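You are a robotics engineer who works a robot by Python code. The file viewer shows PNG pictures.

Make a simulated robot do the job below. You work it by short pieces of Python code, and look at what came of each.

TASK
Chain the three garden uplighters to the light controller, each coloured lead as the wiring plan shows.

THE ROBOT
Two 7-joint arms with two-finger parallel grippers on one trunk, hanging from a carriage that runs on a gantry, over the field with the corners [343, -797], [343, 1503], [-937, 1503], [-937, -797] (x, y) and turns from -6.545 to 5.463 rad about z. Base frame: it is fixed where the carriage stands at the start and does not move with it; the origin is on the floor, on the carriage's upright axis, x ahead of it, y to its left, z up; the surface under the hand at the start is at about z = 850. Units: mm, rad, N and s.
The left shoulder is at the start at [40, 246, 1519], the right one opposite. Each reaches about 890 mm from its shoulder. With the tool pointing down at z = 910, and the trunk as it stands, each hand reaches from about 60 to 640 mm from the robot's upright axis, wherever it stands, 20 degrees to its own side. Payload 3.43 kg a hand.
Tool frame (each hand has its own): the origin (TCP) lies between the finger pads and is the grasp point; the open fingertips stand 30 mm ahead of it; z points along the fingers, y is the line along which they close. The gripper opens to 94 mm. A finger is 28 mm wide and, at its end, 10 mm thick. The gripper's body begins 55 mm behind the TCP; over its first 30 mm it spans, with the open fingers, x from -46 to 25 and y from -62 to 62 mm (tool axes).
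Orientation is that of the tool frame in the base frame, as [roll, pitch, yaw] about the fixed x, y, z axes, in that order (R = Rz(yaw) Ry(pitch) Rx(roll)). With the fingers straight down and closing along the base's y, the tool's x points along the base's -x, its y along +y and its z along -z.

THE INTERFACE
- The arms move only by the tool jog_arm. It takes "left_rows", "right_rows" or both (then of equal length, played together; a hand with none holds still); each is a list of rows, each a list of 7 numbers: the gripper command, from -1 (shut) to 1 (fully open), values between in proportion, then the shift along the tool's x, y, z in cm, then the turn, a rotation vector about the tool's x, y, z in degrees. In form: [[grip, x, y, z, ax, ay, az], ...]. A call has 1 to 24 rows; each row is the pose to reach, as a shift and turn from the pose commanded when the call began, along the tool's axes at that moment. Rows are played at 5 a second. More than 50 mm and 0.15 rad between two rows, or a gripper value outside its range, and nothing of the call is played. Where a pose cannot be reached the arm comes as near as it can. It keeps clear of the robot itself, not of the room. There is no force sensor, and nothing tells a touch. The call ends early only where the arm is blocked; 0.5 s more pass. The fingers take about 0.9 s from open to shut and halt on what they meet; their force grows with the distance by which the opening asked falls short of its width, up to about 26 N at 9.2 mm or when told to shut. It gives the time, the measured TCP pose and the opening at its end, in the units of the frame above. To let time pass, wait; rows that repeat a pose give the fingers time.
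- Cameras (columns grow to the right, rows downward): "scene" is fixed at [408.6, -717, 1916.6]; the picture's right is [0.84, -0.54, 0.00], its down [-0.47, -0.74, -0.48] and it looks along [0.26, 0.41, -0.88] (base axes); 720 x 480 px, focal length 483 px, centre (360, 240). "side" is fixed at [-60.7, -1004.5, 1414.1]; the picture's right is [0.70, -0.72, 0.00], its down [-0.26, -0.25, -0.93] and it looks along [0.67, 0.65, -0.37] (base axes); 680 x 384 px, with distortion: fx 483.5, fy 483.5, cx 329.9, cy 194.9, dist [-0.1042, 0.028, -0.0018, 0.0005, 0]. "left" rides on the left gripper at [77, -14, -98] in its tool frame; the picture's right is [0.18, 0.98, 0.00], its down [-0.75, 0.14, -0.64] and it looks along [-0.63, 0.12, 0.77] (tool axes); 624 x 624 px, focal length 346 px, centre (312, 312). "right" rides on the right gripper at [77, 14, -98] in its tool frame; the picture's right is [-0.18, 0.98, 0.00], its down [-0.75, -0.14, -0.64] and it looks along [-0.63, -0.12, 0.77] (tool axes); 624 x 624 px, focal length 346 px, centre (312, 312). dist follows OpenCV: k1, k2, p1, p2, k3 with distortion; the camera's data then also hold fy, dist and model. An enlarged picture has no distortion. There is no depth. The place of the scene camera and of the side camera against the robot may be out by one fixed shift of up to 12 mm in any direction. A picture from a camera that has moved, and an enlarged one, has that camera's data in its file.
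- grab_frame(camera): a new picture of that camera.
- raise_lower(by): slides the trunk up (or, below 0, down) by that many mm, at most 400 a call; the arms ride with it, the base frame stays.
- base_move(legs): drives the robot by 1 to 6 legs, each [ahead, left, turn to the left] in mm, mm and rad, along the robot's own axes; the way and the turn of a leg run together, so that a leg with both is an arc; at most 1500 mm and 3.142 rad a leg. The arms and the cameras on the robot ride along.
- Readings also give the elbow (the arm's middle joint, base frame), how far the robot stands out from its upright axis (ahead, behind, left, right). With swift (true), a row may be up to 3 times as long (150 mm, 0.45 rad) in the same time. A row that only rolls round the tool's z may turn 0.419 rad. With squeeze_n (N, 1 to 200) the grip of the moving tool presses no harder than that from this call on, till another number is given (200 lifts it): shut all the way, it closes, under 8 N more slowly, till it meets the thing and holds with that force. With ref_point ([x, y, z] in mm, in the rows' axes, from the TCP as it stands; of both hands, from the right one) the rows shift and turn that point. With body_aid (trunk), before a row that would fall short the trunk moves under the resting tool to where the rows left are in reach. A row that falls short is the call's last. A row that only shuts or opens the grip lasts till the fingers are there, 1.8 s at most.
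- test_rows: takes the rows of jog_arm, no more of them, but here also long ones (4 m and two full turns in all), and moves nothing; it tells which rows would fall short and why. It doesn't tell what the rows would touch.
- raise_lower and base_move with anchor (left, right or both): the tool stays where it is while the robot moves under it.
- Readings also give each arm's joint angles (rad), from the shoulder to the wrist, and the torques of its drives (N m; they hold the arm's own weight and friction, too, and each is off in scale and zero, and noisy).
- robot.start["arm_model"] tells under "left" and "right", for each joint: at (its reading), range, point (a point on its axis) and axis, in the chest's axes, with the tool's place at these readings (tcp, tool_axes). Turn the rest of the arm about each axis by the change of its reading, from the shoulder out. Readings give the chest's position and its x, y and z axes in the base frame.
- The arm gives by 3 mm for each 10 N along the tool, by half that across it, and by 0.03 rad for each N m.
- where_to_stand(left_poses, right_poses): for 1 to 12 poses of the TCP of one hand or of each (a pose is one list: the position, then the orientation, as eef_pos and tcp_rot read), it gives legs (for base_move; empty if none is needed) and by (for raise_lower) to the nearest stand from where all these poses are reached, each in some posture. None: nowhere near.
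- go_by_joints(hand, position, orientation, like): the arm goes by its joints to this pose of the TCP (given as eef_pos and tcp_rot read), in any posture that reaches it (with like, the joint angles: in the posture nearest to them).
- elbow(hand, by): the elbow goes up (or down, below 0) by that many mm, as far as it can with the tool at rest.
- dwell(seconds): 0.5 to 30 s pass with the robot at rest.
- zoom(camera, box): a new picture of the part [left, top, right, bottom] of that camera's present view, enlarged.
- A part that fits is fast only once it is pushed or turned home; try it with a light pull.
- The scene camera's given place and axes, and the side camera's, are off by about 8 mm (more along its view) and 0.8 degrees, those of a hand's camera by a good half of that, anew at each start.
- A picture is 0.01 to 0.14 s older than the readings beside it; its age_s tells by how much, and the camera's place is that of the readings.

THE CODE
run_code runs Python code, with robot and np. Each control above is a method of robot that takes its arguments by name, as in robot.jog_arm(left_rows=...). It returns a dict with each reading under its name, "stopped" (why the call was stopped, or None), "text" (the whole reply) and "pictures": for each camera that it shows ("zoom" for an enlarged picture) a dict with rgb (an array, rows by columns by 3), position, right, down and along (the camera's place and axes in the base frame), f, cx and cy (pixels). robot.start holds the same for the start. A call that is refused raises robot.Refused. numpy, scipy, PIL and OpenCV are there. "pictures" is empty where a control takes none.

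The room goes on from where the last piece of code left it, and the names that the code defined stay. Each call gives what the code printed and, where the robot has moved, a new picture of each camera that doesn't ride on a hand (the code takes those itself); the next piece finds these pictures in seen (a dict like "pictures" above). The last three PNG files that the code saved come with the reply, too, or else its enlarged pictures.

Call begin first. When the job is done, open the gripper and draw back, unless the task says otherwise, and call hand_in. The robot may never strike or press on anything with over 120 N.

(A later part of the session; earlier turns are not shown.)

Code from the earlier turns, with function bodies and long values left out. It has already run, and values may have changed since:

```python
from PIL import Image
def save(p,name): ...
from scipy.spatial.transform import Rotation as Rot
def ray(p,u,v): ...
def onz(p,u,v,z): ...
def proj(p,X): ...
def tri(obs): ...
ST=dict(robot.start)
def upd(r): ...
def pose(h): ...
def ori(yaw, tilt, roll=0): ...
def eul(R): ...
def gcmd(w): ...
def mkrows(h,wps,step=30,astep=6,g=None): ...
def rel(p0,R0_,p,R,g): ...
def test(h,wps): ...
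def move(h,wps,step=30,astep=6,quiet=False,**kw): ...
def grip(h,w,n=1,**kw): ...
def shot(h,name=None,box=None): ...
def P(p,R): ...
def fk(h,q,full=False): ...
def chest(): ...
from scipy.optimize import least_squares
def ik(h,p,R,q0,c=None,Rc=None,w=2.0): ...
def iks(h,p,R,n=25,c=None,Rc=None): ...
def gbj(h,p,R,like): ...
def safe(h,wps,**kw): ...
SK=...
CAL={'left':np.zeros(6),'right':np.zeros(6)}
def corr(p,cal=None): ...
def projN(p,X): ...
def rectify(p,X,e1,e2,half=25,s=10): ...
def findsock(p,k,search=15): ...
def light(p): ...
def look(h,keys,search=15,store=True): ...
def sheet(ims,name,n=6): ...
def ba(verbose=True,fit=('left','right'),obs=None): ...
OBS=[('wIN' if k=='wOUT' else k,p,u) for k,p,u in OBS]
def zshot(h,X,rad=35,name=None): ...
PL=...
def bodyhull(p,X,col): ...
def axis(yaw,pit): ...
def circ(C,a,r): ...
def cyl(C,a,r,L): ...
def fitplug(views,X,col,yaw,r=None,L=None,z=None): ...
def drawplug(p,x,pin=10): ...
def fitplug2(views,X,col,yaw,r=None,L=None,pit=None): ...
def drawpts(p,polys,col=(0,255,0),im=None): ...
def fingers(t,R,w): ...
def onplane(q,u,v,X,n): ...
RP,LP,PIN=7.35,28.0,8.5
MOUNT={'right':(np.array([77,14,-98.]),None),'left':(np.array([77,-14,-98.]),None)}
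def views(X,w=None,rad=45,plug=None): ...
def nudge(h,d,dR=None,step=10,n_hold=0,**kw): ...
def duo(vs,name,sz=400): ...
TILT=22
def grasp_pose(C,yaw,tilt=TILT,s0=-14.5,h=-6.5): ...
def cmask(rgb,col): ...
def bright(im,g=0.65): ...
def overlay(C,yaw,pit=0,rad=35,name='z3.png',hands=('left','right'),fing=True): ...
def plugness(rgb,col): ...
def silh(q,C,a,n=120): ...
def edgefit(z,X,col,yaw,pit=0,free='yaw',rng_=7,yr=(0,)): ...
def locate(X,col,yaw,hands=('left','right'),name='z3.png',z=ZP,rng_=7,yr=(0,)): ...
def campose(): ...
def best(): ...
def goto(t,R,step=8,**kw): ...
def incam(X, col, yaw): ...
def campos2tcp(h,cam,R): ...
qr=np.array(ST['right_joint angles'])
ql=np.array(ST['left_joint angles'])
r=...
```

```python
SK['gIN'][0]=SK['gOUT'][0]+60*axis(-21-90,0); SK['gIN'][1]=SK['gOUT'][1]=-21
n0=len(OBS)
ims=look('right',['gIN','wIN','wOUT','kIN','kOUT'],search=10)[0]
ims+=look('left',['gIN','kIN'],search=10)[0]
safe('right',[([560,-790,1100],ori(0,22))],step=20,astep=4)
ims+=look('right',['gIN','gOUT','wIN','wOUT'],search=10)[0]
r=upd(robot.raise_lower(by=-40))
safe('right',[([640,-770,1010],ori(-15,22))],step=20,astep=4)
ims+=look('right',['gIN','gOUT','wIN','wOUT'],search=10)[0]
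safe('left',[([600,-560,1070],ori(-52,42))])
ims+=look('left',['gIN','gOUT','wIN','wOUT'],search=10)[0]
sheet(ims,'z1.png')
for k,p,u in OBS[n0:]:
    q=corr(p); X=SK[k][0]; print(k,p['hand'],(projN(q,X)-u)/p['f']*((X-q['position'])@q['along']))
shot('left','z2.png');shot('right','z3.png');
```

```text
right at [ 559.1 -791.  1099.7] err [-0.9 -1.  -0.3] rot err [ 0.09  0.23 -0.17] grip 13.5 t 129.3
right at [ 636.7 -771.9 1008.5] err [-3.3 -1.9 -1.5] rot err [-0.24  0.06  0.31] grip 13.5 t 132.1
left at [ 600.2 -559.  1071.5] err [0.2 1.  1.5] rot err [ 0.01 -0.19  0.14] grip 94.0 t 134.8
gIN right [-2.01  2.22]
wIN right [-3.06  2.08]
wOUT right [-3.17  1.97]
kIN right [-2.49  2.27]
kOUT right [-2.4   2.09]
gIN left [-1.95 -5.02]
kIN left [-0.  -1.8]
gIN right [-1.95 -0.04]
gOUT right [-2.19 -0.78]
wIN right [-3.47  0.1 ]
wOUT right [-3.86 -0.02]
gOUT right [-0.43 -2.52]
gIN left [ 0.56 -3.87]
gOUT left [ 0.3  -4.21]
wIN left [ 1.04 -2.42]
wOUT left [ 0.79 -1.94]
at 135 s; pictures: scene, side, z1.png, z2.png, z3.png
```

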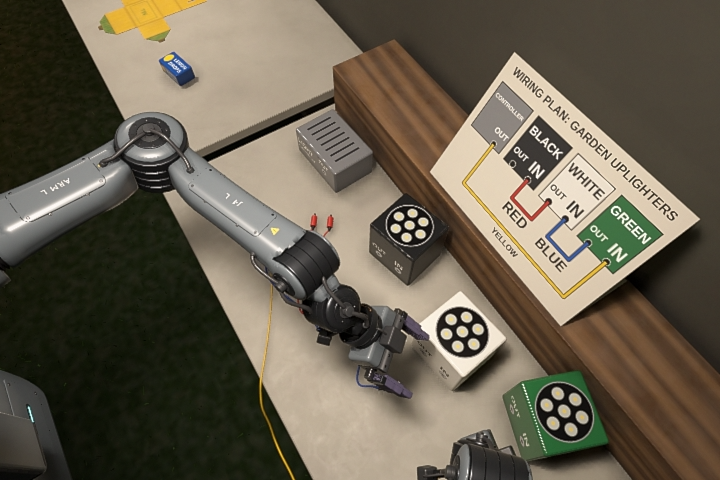

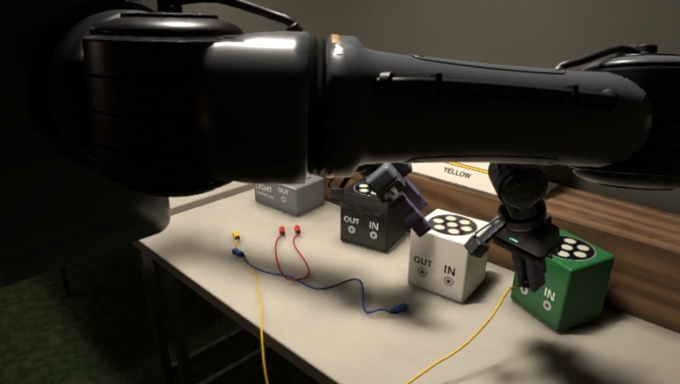

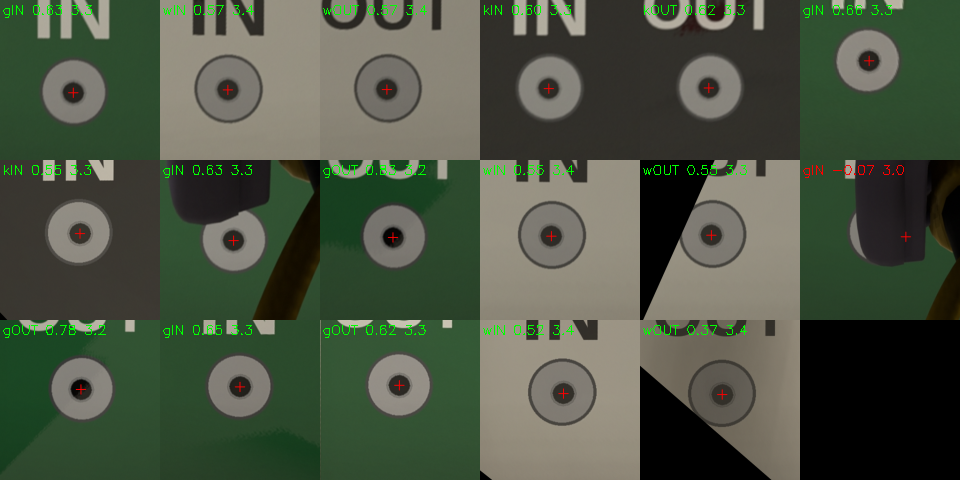

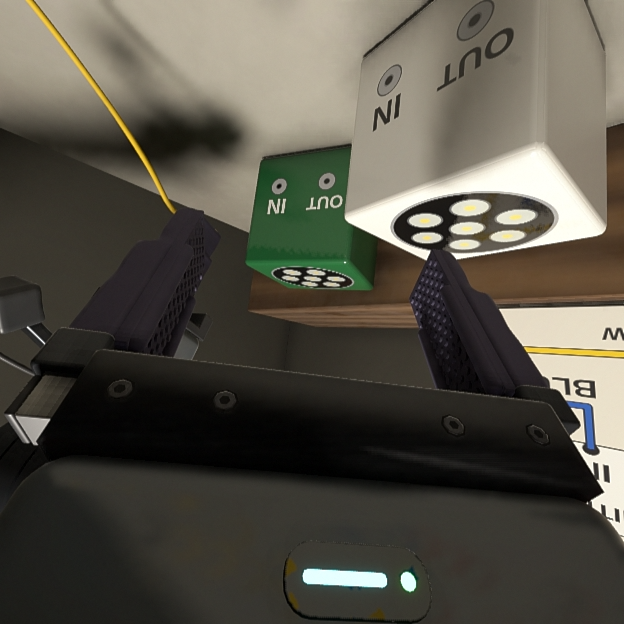

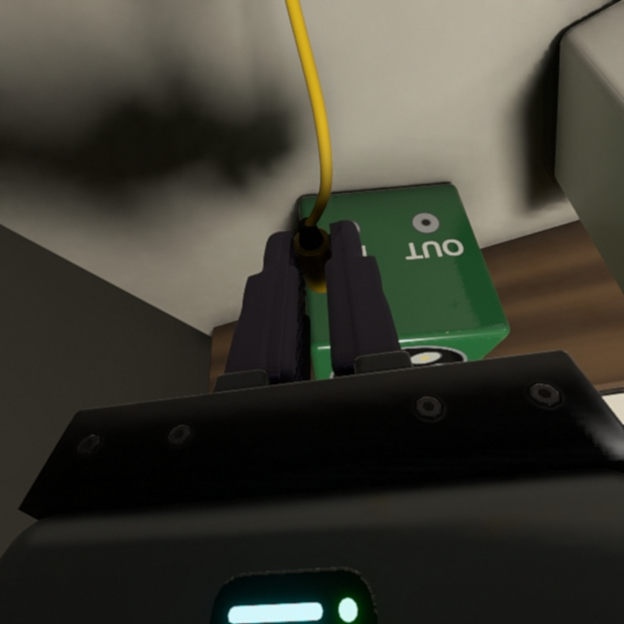

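```python
for i,o in enumerate(OBS): o[1]['stand']=0 if i<n0 else 1
STAND=1
_light=light
def light(p):
    d={k:v for k,v in p.items() if k!='rgb'}; d['stand']=STAND; return d
def ba(verbose=True,show=False):
    obs=OBS; keys=sorted({o[0] for o in obs}); stands=sorted({o[1]['stand'] for o in obs}-{STAND}); nk=3*len(keys)
    x0=np.r_[CAL['left'],CAL['right'],np.concatenate([SK[k][0] for k in keys]),np.zeros(4*len(stands))]
    ki=np.array([keys.index(o[0]) for o in obs]); si=np.array([stands.index(o[1]['stand']) if o[1]['stand'] in stands else -1 for o in obs]); hi=np.array([o[1]['hand']=='right' for o in obs]).astype(int)
    Rc=np.array([np.c_[o[1]['right'],o[1]['down'],o[1]['along']] for o in obs]); pc=np.array([o[1]['position'] for o in obs]); un=np.array([(o[2]-[o[1]['cx'],o[1]['cy']])/o[1]['f'] for o in obs])
    def f(x):
        X=x[12:12+nk].reshape(-1,3)[ki]; so=np.r_[x[12+nk:].reshape(-1,4),np.zeros((1,4))][si]
        X=X+so[:,:3]+so[:,3:4]*np.c_[-(X[:,1]+400),X[:,0]-700,0*X[:,0]]
        cal=x[:12].reshape(2,6); d=np.einsum('nji,nj->ni',Rc,X-pc)-cal[hi,:3]
        d=np.einsum('nji,nj->ni',Rot.from_rotvec(cal[:,3:]).as_matrix()[hi],d)
        res=(d[:,:2]-un*d[:,2:]).ravel()
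        return np.r_[res,np.r_[x[:3]/5,x[3:6]/.01,x[6:9]/5,x[9:12]/.01]*0.6,(x[12:12+nk]-x0[12:12+nk])/200,(x[12+nk:].reshape(-1,4)/[5,5,2,.005]).ravel()*.6]
    s=least_squares(f,x0,loss='soft_l1',f_scale=1.5,x_scale='jac')
    CAL['left'],CAL['right']=s.x[:6],s.x[6:12]
    for i,k in enumerate(keys): SK[k][0]=s.x[12+3*i:][:3]
    r=s.fun[:2*len(obs)].reshape(-1,2)
    for a,b in [('kOUT','kIN'),('wOUT','wIN'),('gOUT','gIN')]:
        d=SK[a][0]-SK[b][0]; SK[a][1]=SK[b][1]=np.degrees(np.arctan2(d[1],d[0]))-90
    if verbose:
        for h in CAL: print(h,CAL[h][:3],np.degrees(CAL[h][3:]))
        print('stands',s.x[12+nk:].reshape(-1,4)*[1,1,1,57.3])
        for k in keys:
            if k not in PL: print(k,SK[k][0],round(SK[k][1],1),sum(o[0]==k for o in obs))
        print('rms mm',np.sqrt((r**2).mean()),'max',np.abs(r).max())
    if show:
        for o,e in zip(obs,r):
            if o[1]['stand']==STAND: print(o[0],o[1]['hand'],e)
    return r
ba(show=True);
```

```text
left [-0.91  1.69 -3.3 ] [ 0.   -0.38  0.03]
right [-1.79  0.83  1.27] [-0.14  0.13  0.38]
stands [[ 1.24 -0.59 -0.78 -0.13]]
cOUT [732.26 -27.57 896.05] 0 7
gIN [ 737.18 -778.2   895.74] -21.8 4
gOUT [ 759.23 -722.99  896.22] -21.8 5
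kIN [ 737.95 -354.17  895.47] 13.4 17
kOUT [ 724.07 -295.71  895.54] 13.4 15
wIN [ 683.63 -596.75  895.64] 6.6 10
wOUT [ 676.73 -537.34  895.96] 6.6 5
rms mm 0.6385002209038196 max 2.40147250908268
gIN right [-0.14  1.6 ]
wIN right [-0.4   0.98]
wOUT right [-0.44  0.99]
kIN right [-0.    0.56]
kOUT right [0.29 0.31]
gIN left [-1.04 -0.08]
kIN left [-0.11  0.04]
gIN right [-0.22  0.02]
gOUT right [-0.68  0.27]
wIN right [-0.21 -0.54]
wOUT right [-0.06 -0.57]
gOUT right [ 0.66 -0.37]
gIN left [ 0.55 -0.98]
gOUT left [-0.01 -0.26]
wIN left [-0.01 -0.76]
wOUT left [-0.31 -0.39]
at 135 s; pictures: none, as the robot has not moved
```

```python
print({k:SK[k][0] for k in PL if k in SK})
HC=np.array([-2.25,0,28.5]); HP=0.0   # plug centre in tool frame; extra pitch of the plug in the hand (deg, nose up)
def plug_pose(t=None,R=None):
    if t is None: t,R=best()
    a=R@np.array([-np.cos(np.radians(TILT-HP)),0,np.sin(np.radians(TILT-HP))])
    return t+R@HC,np.degrees(np.arctan2(a[1],a[0])),np.degrees(np.arcsin(a[2]))
def at_socket(k,gap,lat=0,up=0):
    X,yaw=SK[k]; R=ori(yaw,TILT-HP); a=axis(yaw,0)
    C=X-a*(gap+PIN+LP/2)+axis(yaw+90,0)*lat+[0,0,up]
    return C-R@HC,R
t,R=at_socket('gIN',30)
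safe('right',[(t-axis(-22,0)*20+[0,0,30],R),(t,R)],step=12); print(ST['right_joint angles'])
safe('left',[([625,-590,1060],ori(-60,42))])
shot('left','z1.png')
C,yw,pt=plug_pose(); print(C,yw,pt)
overlay(C,yw,pt,rad=45,name='z2.png');
```

```text
{'y1': array([547.9 , -57.08, 859.56]), 'y2': array([582.12, -70.85, 859.7 ]), 'r1': array([ 647.79, -120.51,  857.82]), 'b1': array([ 497.17, -136.64,  859.24]), 'b2': array([ 537.3 , -133.86,  858.97])}
right at [ 677.  -754.6  920.2] err [ 0.43 -0.6  -1.12] rot err [ 0.01 -0.19 -0.06] grip 13.5 t 137.2
[1.349, 0.562, -1.813, 1.178, -0.953, -0.363, 2.545]
left at [ 624.8 -590.6 1059.1] err [-0.2 -0.6 -0.9] rot err [-0.06  0.34 -0.08] grip 94.0 t 138.1
[ 689.52 -759.86  896.08] -21.850791714798532 0.10935528764459476
at 138 s; pictures: scene, side, z1.png, z2.png
```

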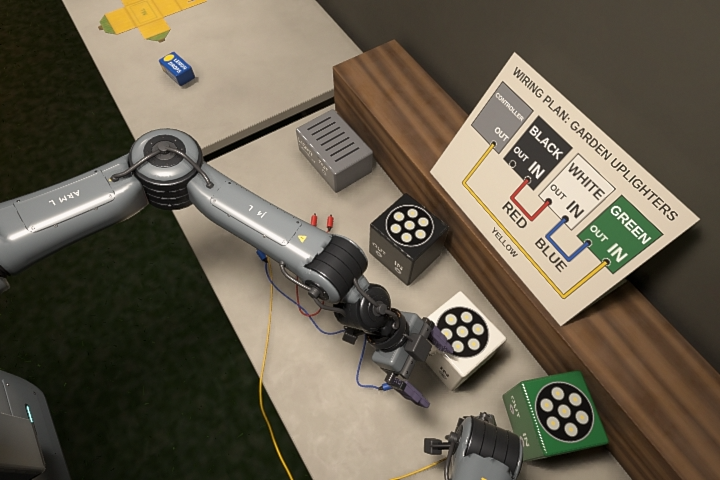

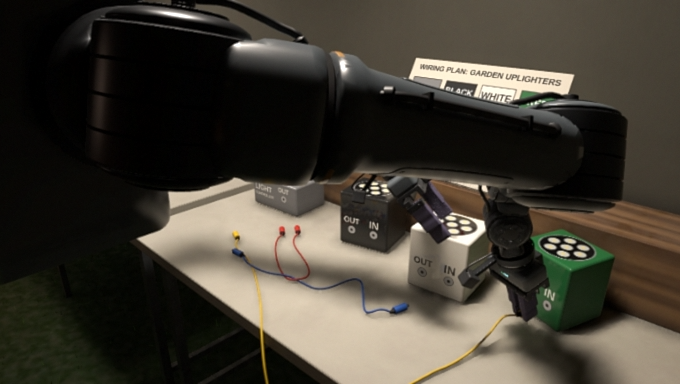

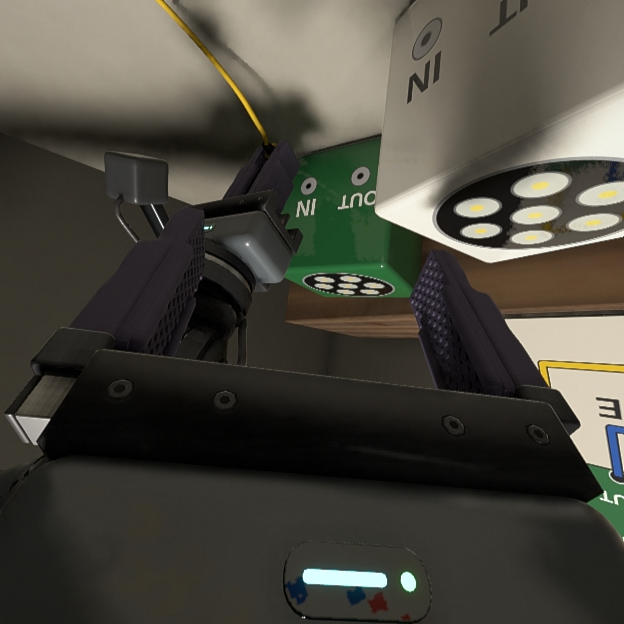

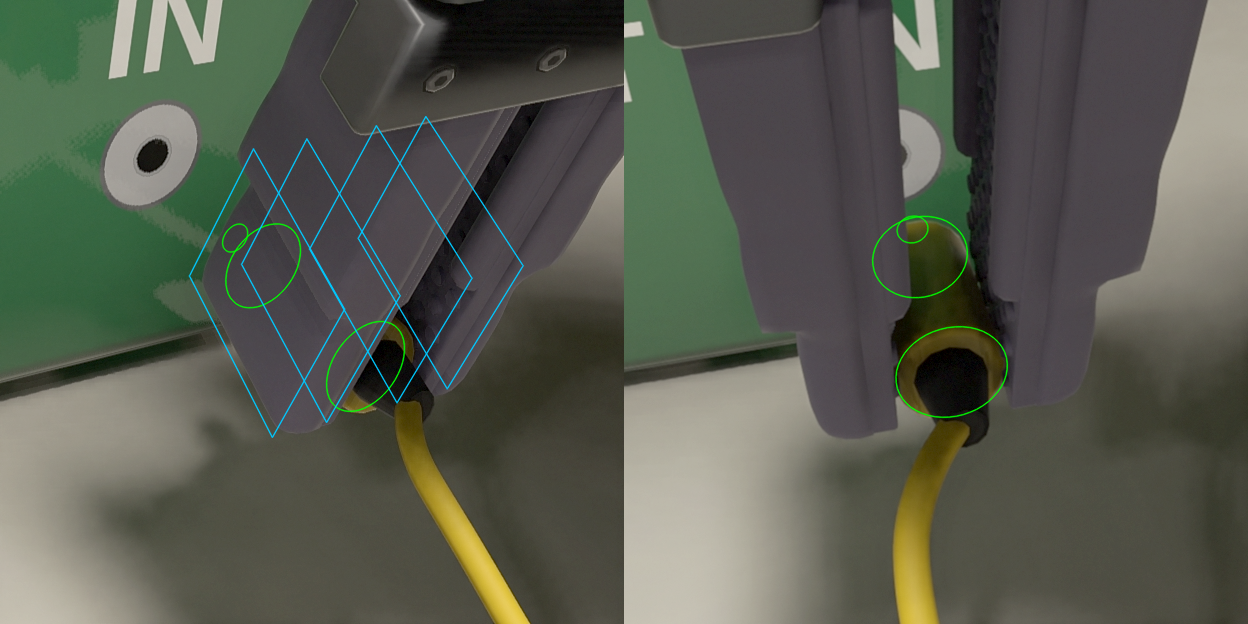

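```python
def lookpose(cam,target,tilt=None,el=24):
    # left hand pose with its camera at cam, target seen about el degrees ahead of the tool's z
    d=np.array(target,float)-cam; yaw=np.degrees(np.arctan2(d[1],d[0])); dep=np.degrees(np.arctan2(-d[2],np.hypot(d[0],d[1])))
    R=ori(yaw-5,90-dep-el if tilt is None else tilt); return campos2tcp('left',cam,R),R
safe('left',[([590,-540,1060],ori(-65,45))])
safe('right',[([615,-750,935],ori(8,22))],step=15,astep=4)
C,yw,pt=plug_pose()
tl,Rl=lookpose(C+axis(yw+88,14)*300,C); print(tl)
safe('left',[(tl,Rl)]); print(ST['left_joint angles'])
shot('left','z1.png')
zs=overlay(C,yw,pt,rad=40,name='z2.png');
```

```text
left at [ 590.5 -538.9 1061.4] err [0.5 1.1 1.4] rot err [ 0.25 -0.22  0.19] grip 94.0 t 139.9
right at [ 616.3 -750.6  933.7] err [ 1.3 -0.6 -1.3] rot err [-0.02 -0.06 -0.3 ] grip 13.5 t 142.6
[ 615.63 -583.63  981.11]
left at [ 615.1 -583.4  979.7] err [-0.53  0.23 -1.41] rot err [-0.31  0.16 -0.3 ] grip 94.0 t 144.1
[1.311, 0.169, -1.845, 1.054, -0.4, 0.457, 1.075]
at 144 s; pictures: scene, side, z1.png, z2.png
```

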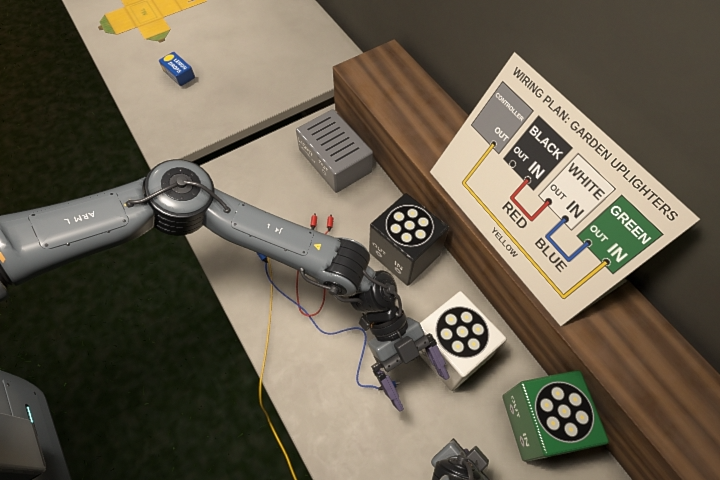

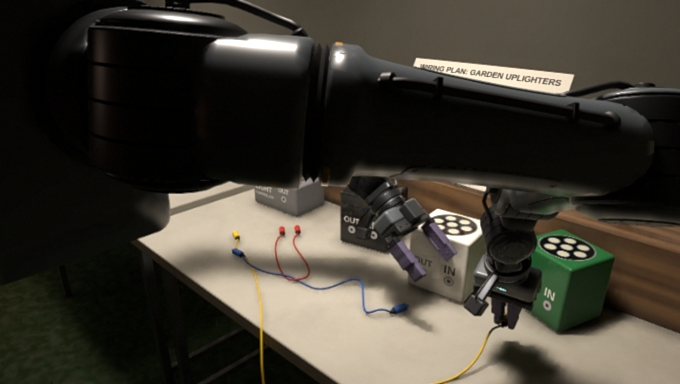

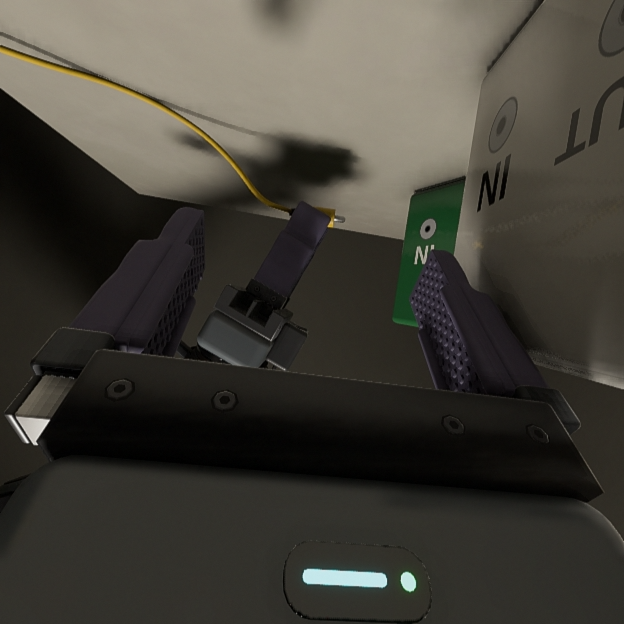

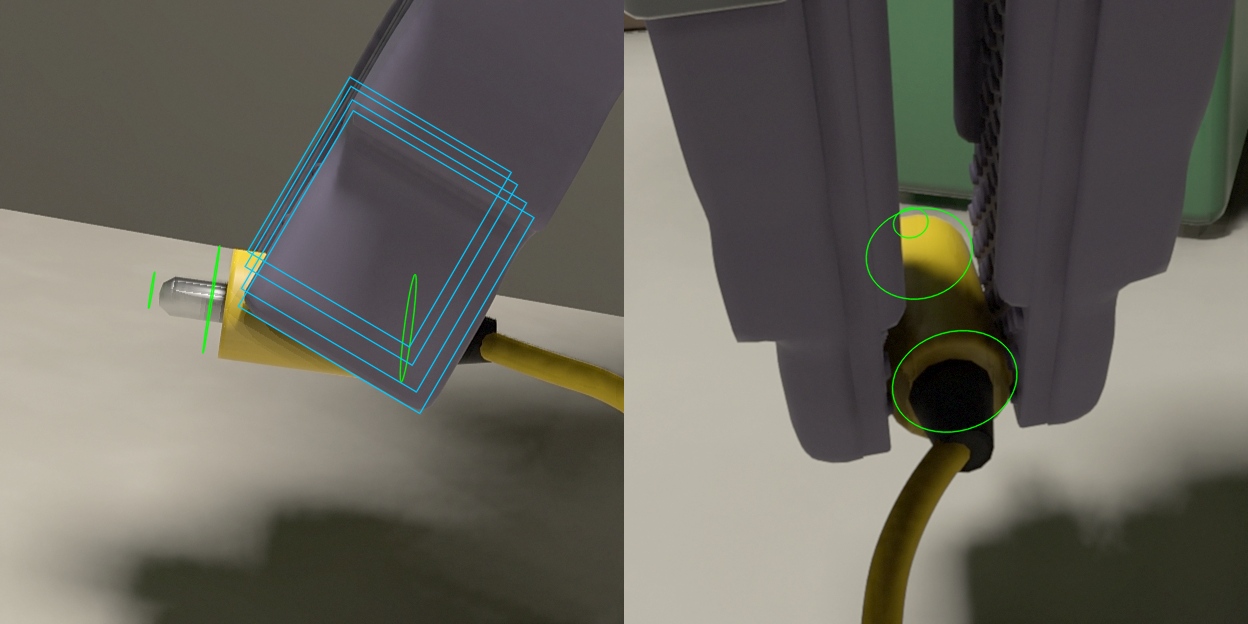

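```python
PIN=9.0
def ax_tool(): return np.array([-np.cos(np.radians(TILT-HP)),0,np.sin(np.radians(TILT-HP))])
def up_tool(): return np.array([-np.sin(np.radians(TILT-HP)),0,-np.cos(np.radians(TILT-HP))])
HC=HC-2.1*ax_tool()-0.3*up_tool()
def inhand(col,name=None,apply=False):
    global HC
    t,R=campose(); C,yw,pt=plug_pose(t,R); z=zshot('right',C,35); q=corr(z)
    u,y,p_,s=edgefit(z,C,col,yw,pt,free='none',rng_=1.5)
    d=(u-projN(q,C))/z['f']*((C-q['position'])@q['along']); dw=q['right']*d[0]+q['down']*d[1]
    print('in-hand shift (tool)',R.T@dw,'score',round(s,2))
    if apply: HC=HC+R.T@dw
    if name:
        z2=dict(z); z2['rgb']=bright(z['rgb']); Image.fromarray(drawplug(z2,np.r_[C+dw,yw,pt,RP,LP],PIN)[::-1,::-1]).save(name)
    return z
inhand('y','z1.png')
safe('left',[([570,-570,1000],ori(-80,50)),([590,-560,1060],ori(-58,42))])
def sockerr(keys,store=True):
    # shift (base frame) to add to the camera-derived hand pose so that the sockets project where seen
    ims,out=look('right',keys,search=8,store=store); A=[];b=[]
    for k,(p,u) in out.items():
        q=corr(p); o,d=ray(q,*u); M=np.eye(3)-np.outer(d,d); A.append(M/.2); b.append(M@(SK[k][0]-o)/.2)
    t2,R2=campose(); t1,R1=pose('right')
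    A.append(np.eye(3)/.7); b.append((t1-t2)/2/.7)
    dl=np.linalg.lstsq(np.vstack(A),np.concatenate(b),rcond=None)[0]
    return t2+dl,R2,list(out),ims
def rel2sock(k,t,R):
    X,yaw=SK[k]; tip=t+R@(HC+ax_tool()*(LP/2+PIN)); d=tip-X; a=R@ax_tool()
    return np.array([-d@axis(yaw,0),d@axis(yaw+90,0),d[2]]),np.array([np.degrees(np.arctan2(a[1],a[0]))-yaw,np.degrees(np.arcsin(a[2]))])
allims=[]
for gap,lat,up in [(30,30,0),(20,-32,0),(14,0,0)]:
    t,R=at_socket('gIN',gap,lat,up); safe('right',[(t,R)],step=12,astep=4,quiet=True)
    t,R,seen_,ims=sockerr(['gIN','gOUT']); allims+=ims
    print((gap,lat,up),seen_,rel2sock('gIN',t,R),rel2sock('gIN',*best())[0])
sheet(allims,'z2.png'); ba();
```

```text
in-hand shift (tool) [-0.96  0.78 -0.68] score 0.22
left at [ 590.9 -563.  1060.6] err [ 0.9 -3.   0.6] rot err [-0.04 -0.04  0.28] grip 94.0 t 146.3
(30, 30, 0) [] (array([29.59, 29.64, -1.17]), array([-0.02,  0.05])) [29.63 29.64 -1.22]
(20, -32, 0) ['gOUT'] (array([ 20.22, -31.41,   1.54]), array([0.08, 0.05])) [ 20.78 -31.19   0.72]
(14, 0, 0) ['gOUT'] (array([13.85,  0.54,  0.98]), array([0.02, 0.21])) [14.35  1.29  0.48]
left [-0.92  2.01 -3.4 ] [ 0.02 -0.37  0.03]
right [-1.91  1.33  1.35] [-0.09  0.15  0.4 ]
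stands [[ 1.3  -0.69 -0.74 -0.16]]
cOUT [732.06 -27.39 896.22] 0 7
gIN [ 737.27 -778.16  895.83] -21.6 4
gOUT [ 759.21 -722.65  896.23] -21.6 7
kIN [ 737.95 -354.05  895.64] 13.4 17
kOUT [ 724.03 -295.6   895.72] 13.4 15
wIN [ 683.73 -596.66  895.76] 6.7 10
wOUT [ 676.79 -537.24  896.11] 6.7 5
rms mm 0.6376211512181117 max 2.445956076307823
at 151 s; pictures: scene, side, z1.png, z2.png
```

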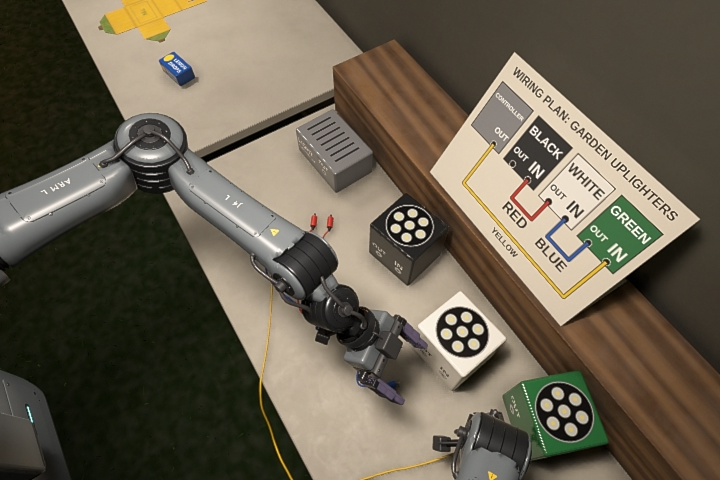

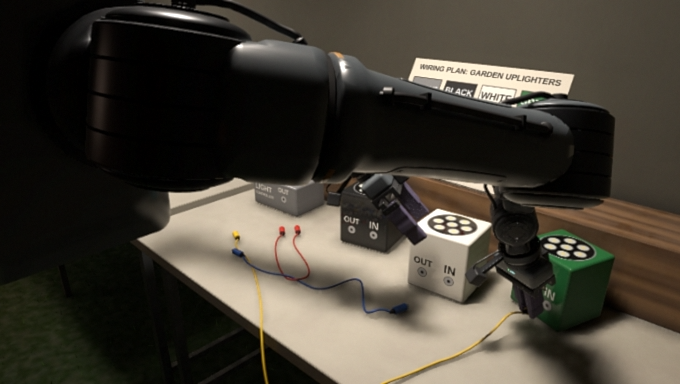

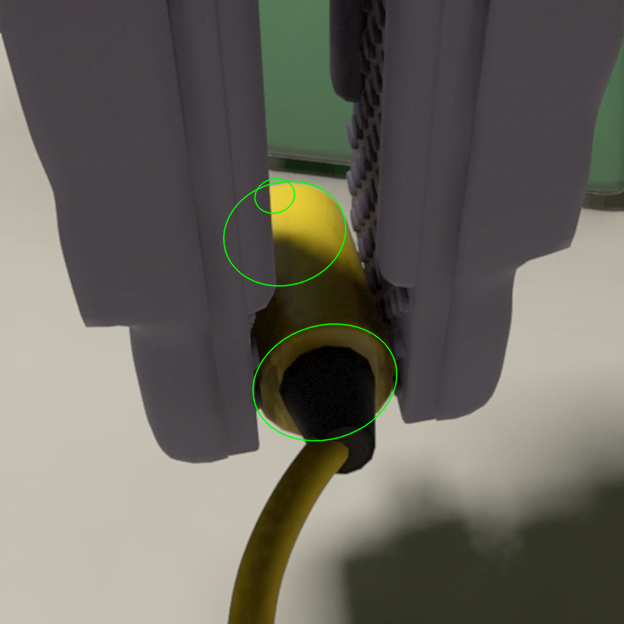

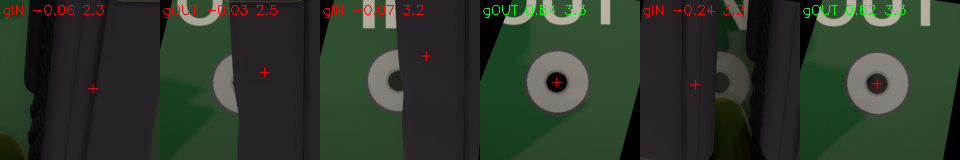

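```python
inhand('y',apply=True); print(HC)
def aim(k,name='z1.png',keys=None,left=True):
    t,R,seen_,ims=sockerr(keys or [k],store=False); e,ang=rel2sock(k,t,R); print('seen',seen_,'gap,lat,up',e,'yaw,pitch',ang)
    X,yaw=SK[k]; t2,R2=campose(); C,yw,pt=plug_pose(t2,R2); a=R2@ax_tool(); n=axis(yaw,0); Xs=X+(t2-t)
    hit=C+a*((Xs-C)@n)/(a@n); z=zshot('right',(hit+C)/2+[0,0,4],26); z2=dict(z); z2['rgb']=bright(z['rgb'])
    im=drawplug(z2,np.r_[C,yw,pt,RP,LP],PIN); im=drawpts(z,[circ(Xs,n,9.7),circ(Xs,n,3.3)],(0,200,255),im); im=drawpts(z,[circ(hit,n,2.5)],(255,0,0),im)
    ims=[im[::-1,::-1]]
    if left:
        z=zshot('left',X-n*12,45); ims.insert(0,bright(z['rgb'],.8)[::-1,::-1])
    sheet(ims,name,len(ims)); return e
e=aim('gIN',keys=['gOUT'])
```

```text
in-hand shift (tool) [-0.82  0.41 -0.62] score 0.16
[-1.01  0.41 27.37]
seen ['gOUT'] gap,lat,up [13.67  1.34  1.48] yaw,pitch [-0.18  0.21]
at 151 s; pictures: z1.png
```

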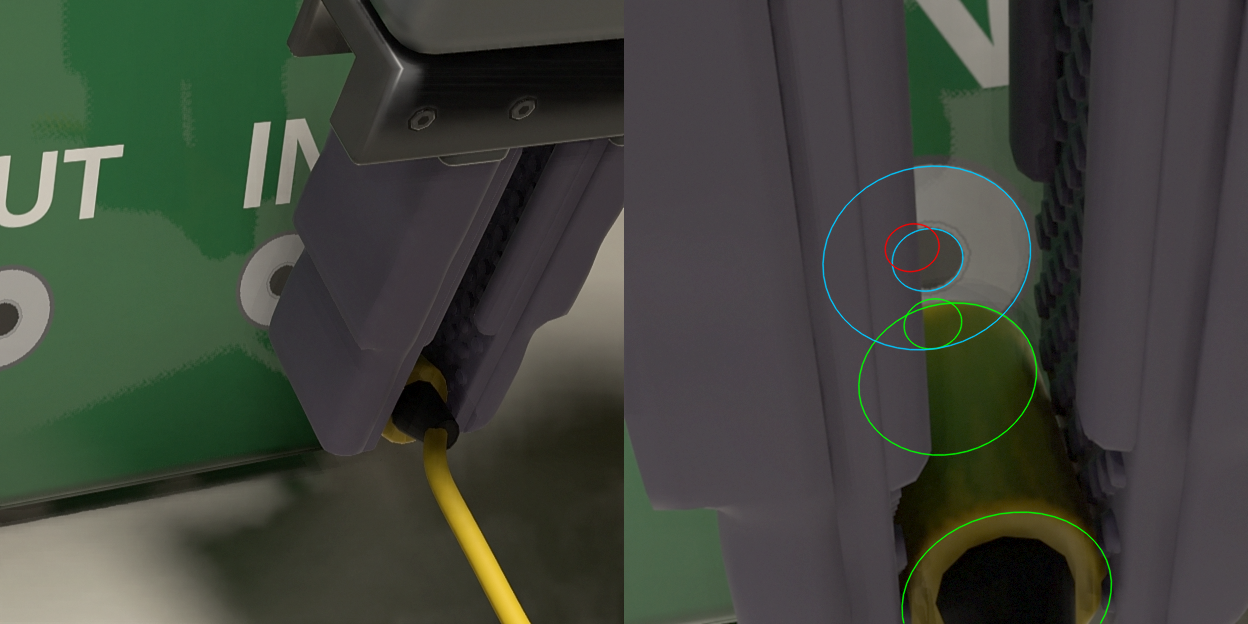

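```python
def snudge(k,fwd=0,lat=0,up=0,step=4,**kw):
    yaw=SK[k][1]; return nudge('right',axis(yaw,0)*fwd+axis(yaw+90,0)*lat+[0,0,up],step=step,**kw)
snudge('gIN',9.5,-1.35,-1.2)
e=aim('gIN',keys=['gOUT']); print(ST['right_joint torques'])
```

```text
right at [ 700.8 -763.8  922. ] grip 13.5 
seen ['gOUT'] gap,lat,up [ 4.69 -0.49  1.37] yaw,pitch [-0.17  0.06]
[24.17, 0.92, 7.08, -0.08, 0.55, -0.3, 0.01]
at 152 s; pictures: scene, side, z1.png
```

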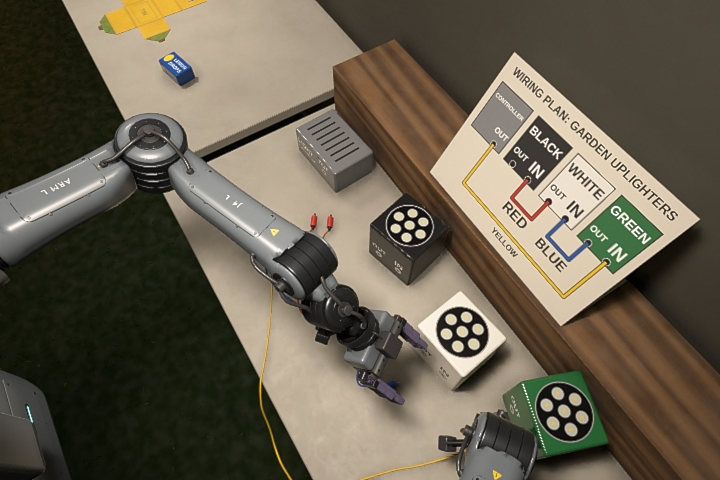

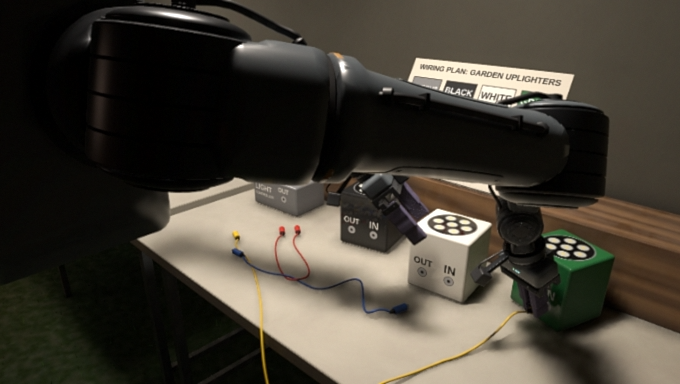

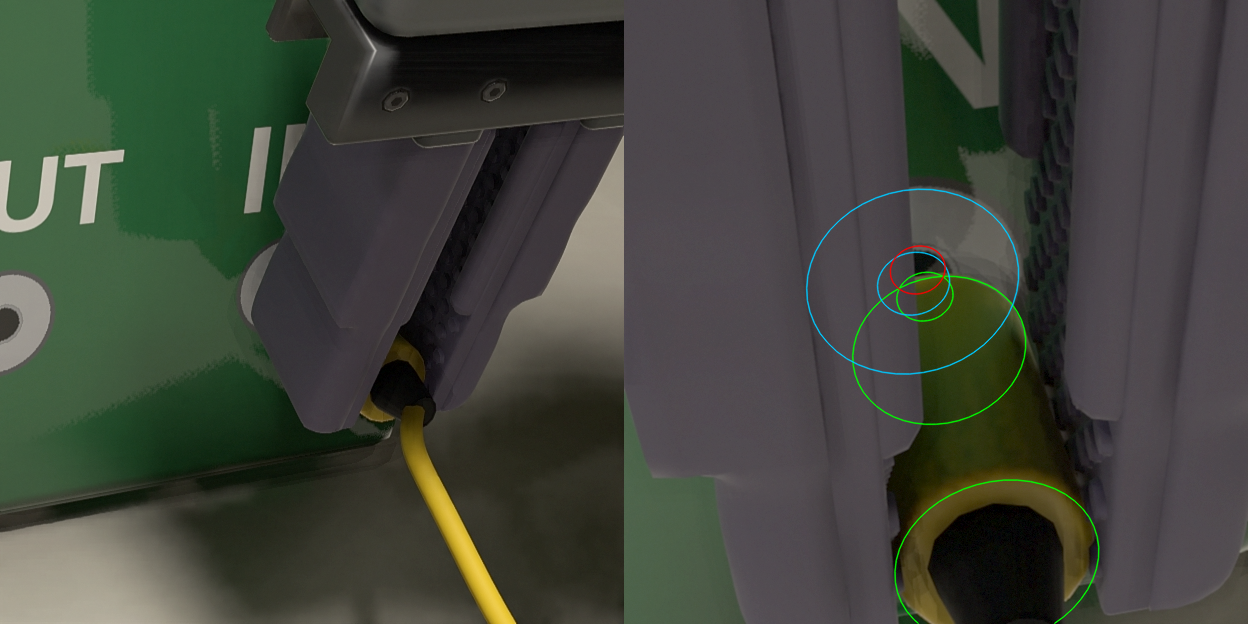

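```python
def status(k,keys,col):
    t,R,seen_,ims=sockerr(keys,store=False); e,ang=rel2sock(k,t,R)
    print('  gap,lat,up',e,'ang',ang,'| readings',rel2sock(k,*best())[0],seen_,'tq',ST['right_joint torques'][:4]); return e
snudge('gIN',2.5,0.3,-0.9); status('gIN',['gOUT'],'y')
for i in range(3):
    snudge('gIN',2.5,n_hold=1); status('gIN',['gOUT'],'y'); inhand('y')
e=aim('gIN',keys=['gOUT'])
```

```text
right at [ 704.2 -764.8  919.8] grip 13.5 
  gap,lat,up [ 1.13  0.18 -0.54] ang [-0.13  0.21] | readings [ 1.18  0.15 -0.64] ['gOUT'] tq [23.8, 0.15, 6.64, -0.75]
right at [ 705.4 -766.8  920.2] grip 13.5 
  gap,lat,up [-0.51 -0.11  0.05] ang [-0.2   0.21] | readings [-0.65 -0.54  0.01] ['gOUT'] tq [23.12, 0.72, 6.49, -0.76]
in-hand shift (tool) [-0.45  0.18 -0.34] score 0.2
right at [ 705.7 -766.7  920.9] grip 13.5 
  gap,lat,up [-1.52 -0.16  0.13] ang [-0.18  0.06] | readings [-1.62 -1.02 -0.17] ['gOUT'] tq [24.76, 0.13, 6.91, -1.38]
in-hand shift (tool) [-0.42  0.16 -0.32] score 0.19
right at [ 709.  -767.3  920.3] grip 13.5 
  gap,lat,up [-3.23 -0.02  0.01] ang [-0.19 -0.02] | readings [-3.16 -0.1  -0.15] ['gOUT'] tq [24.63, 0.64, 7.14, -1.74]
in-hand shift (tool) [-0.4   0.17 -0.3 ] score 0.2
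seen ['gOUT'] gap,lat,up [-3.23 -0.02  0.01] yaw,pitch [-0.19 -0.02]
at 155 s; pictures: scene, side, z1.png
```

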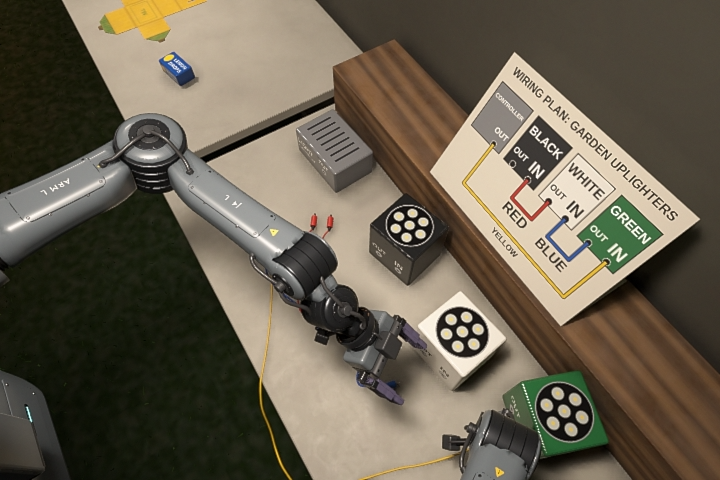

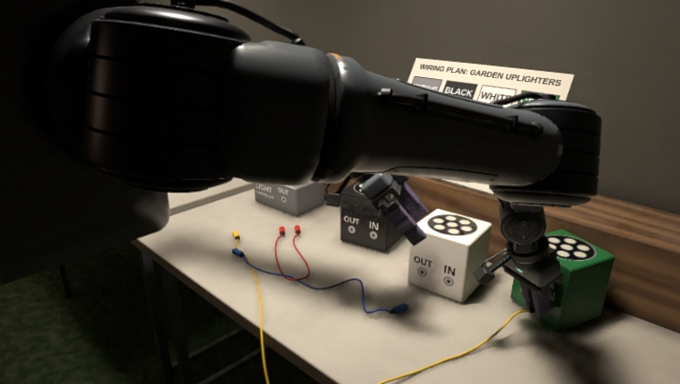

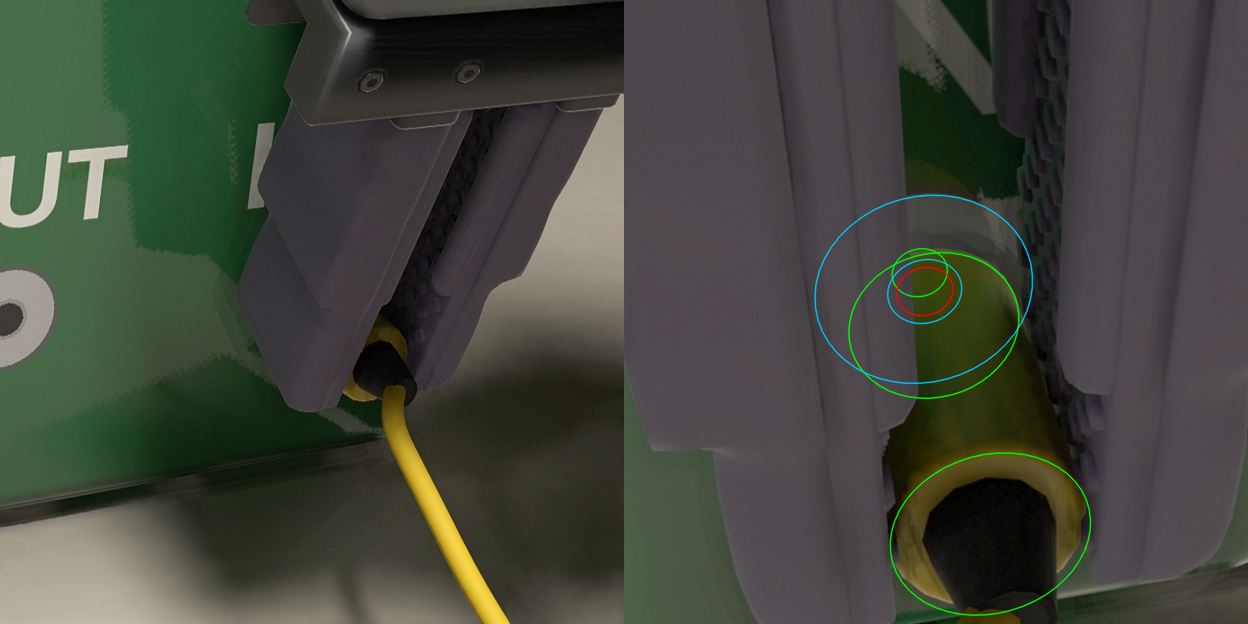

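```python
def leftpos(k):
    ims,out=look('left',[k],search=8,store=False)
    if k not in out: return np.array([np.nan,np.nan])
    p,u=out[k]; return (u-[p['cx'],p['cy']])/p['f']*np.linalg.norm(SK[k][0]-p['position'])
def force(tq0,k):
    q=np.array(ST['right_joint angles']); X,Rt,pts,axs=fk('right',q,True); c,Rc=chest()
    Xp=X+Rt@HC; J=np.array([np.cross(axs[i],Xp-pts[i]) for i in range(7)])/1000
    d=np.array(ST['right_joint torques'])-tq0; W=1/np.array([1,1,.6,.6,.15,.15,.1])
    F=Rc@np.linalg.lstsq(J*W[:,None],d*W,rcond=None)[0]; yaw=SK[k][1]
    return np.array([F@axis(yaw,0),F@axis(yaw+90,0),F[2]])
TQ0=np.array([24.0,0.6,6.9,-0.3,0.55,-0.3,0.01])
ref=leftpos('gOUT'); print(ref,force(TQ0,'gIN'),ST['right_joint torques'])
for i in range(2):
    snudge('gIN',2,n_hold=1); status('gIN',['gOUT'],'y'); print('  light moved',leftpos('gOUT')-ref,'force',force(TQ0,'gIN'),ST['right_joint torques'][4:]); inhand('y')
e=aim('gIN',keys=['gOUT'])
```

```text
[  51.1  -135.22] [ 4.47  1.07 -2.47] [24.63, 0.64, 7.14, -1.74, 1.37, -0.62, -0.09]
right at [ 708.3 -767.8  921.1] grip 13.5 
  gap,lat,up [-3.47 -0.23  0.35] ang [-0.06 -0.14] | readings [-3.51 -0.43  0.33] ['gOUT'] tq [25.14, 1.16, 6.81, -2.59]
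  light moved [0.2  0.23] force [ 6.55  1.34 -3.97] [1.7, -0.71, -0.15]
in-hand shift (tool) [-0.37  0.17 -0.28] score 0.2
right at [ 708.8 -767.3  920.6] grip 13.5 
  gap,lat,up [-4.35 -0.21  0.26] ang [-0.07 -0.34] | readings [-3.99 -0.32 -0.37] ['gOUT'] tq [25.93, 1.31, 6.5, -3.3]
  light moved [0.45 0.37] force [ 8.99  1.29 -4.79] [2.06, -1.04, -0.13]
in-hand shift (tool) [-0.41  0.19 -0.31] score 0.2
seen ['gOUT'] gap,lat,up [-4.35 -0.21  0.27] yaw,pitch [-0.07 -0.34]
at 156 s; pictures: scene, side, z1.png
```

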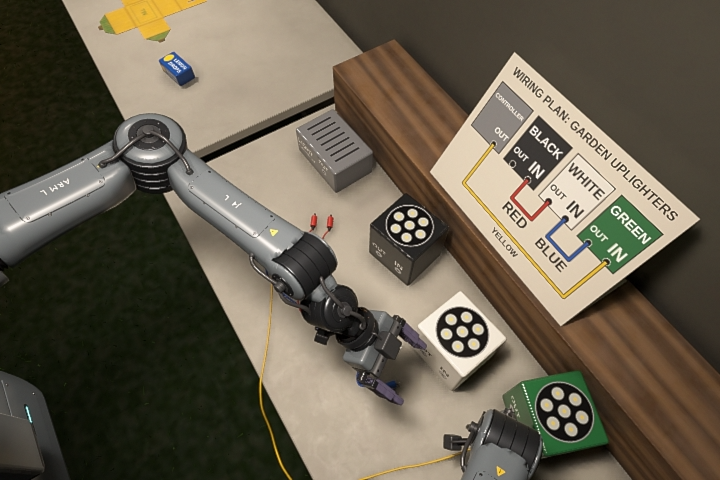

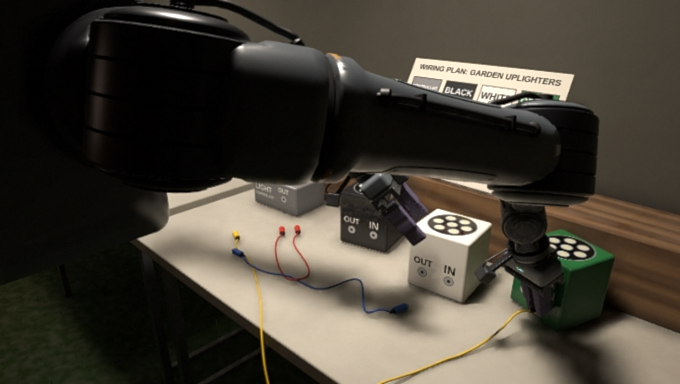

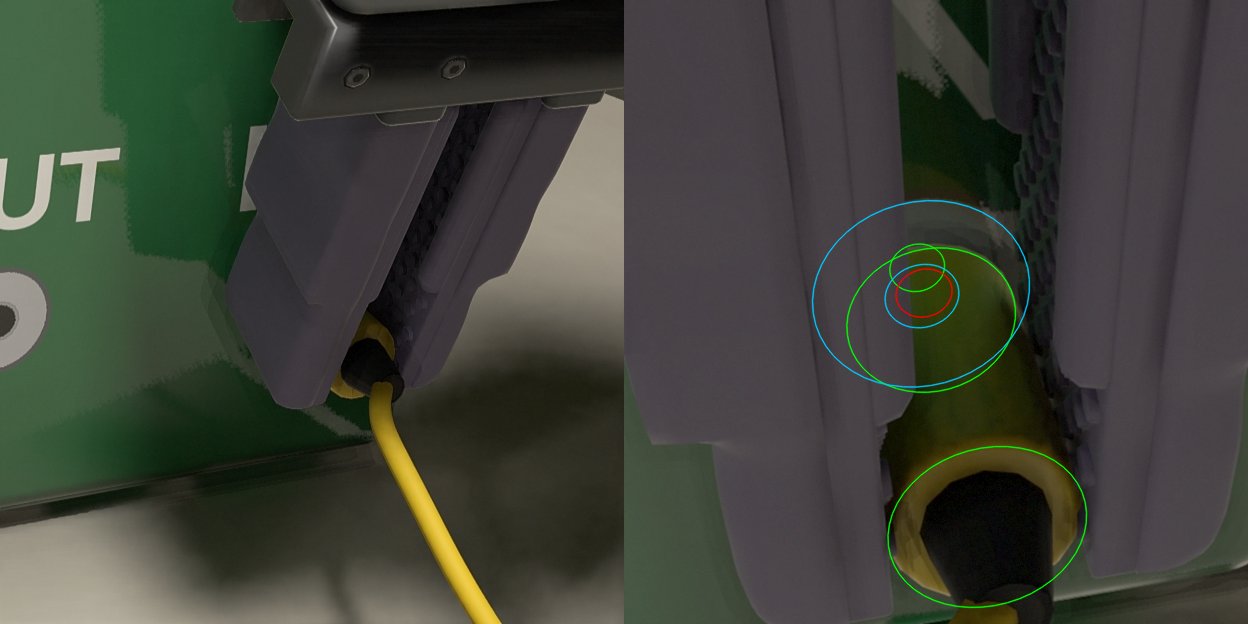

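```python
t,R=best()
z=zshot('left',t+R@[-30,0,-50],70); Image.fromarray(z['rgb'][::-1,::-1]).save('z2.png')
for i in range(2):
    snudge('gIN',1.5,0,0.4,n_hold=1); status('gIN',['gOUT'],'y'); print('  light moved',leftpos('gOUT')-ref,'force',force(TQ0,'gIN'),ST['right_joint torques'][4:]); inhand('y')
e=aim('gIN',keys=['gOUT'])
```

```text
right at [ 711.2 -769.8  920.4] grip 13.5 
  gap,lat,up [-7.16 -0.27  0.28] ang [-0.02 -0.29] | readings [-7.13 -1.18 -0.23] ['gOUT'] tq [25.36, 1.41, 6.38, -2.8]
  light moved [0.14 0.08] force [ 7.91  1.09 -4.73] [1.85, -0.92, -0.12]
in-hand shift (tool) [-0.31  0.17 -0.23] score 0.19
right at [ 711.2 -768.6  921.1] grip 13.5 
  gap,lat,up [-7.45 -0.44  0.72] ang [-0.22 -0.25] | readings [-6.8  -0.17 -0.13] ['gOUT'] tq [25.22, 1.3, 6.14, -2.62]
  light moved [0.19 0.03] force [ 7.71  0.97 -4.88] [1.78, -0.92, -0.12]
in-hand shift (tool) [-0.55  0.19 -0.42] score 0.18
seen ['gOUT'] gap,lat,up [-7.45 -0.44  0.72] yaw,pitch [-0.22 -0.25]
at 157 s; pictures: scene, side, z2.png, z1.png
```

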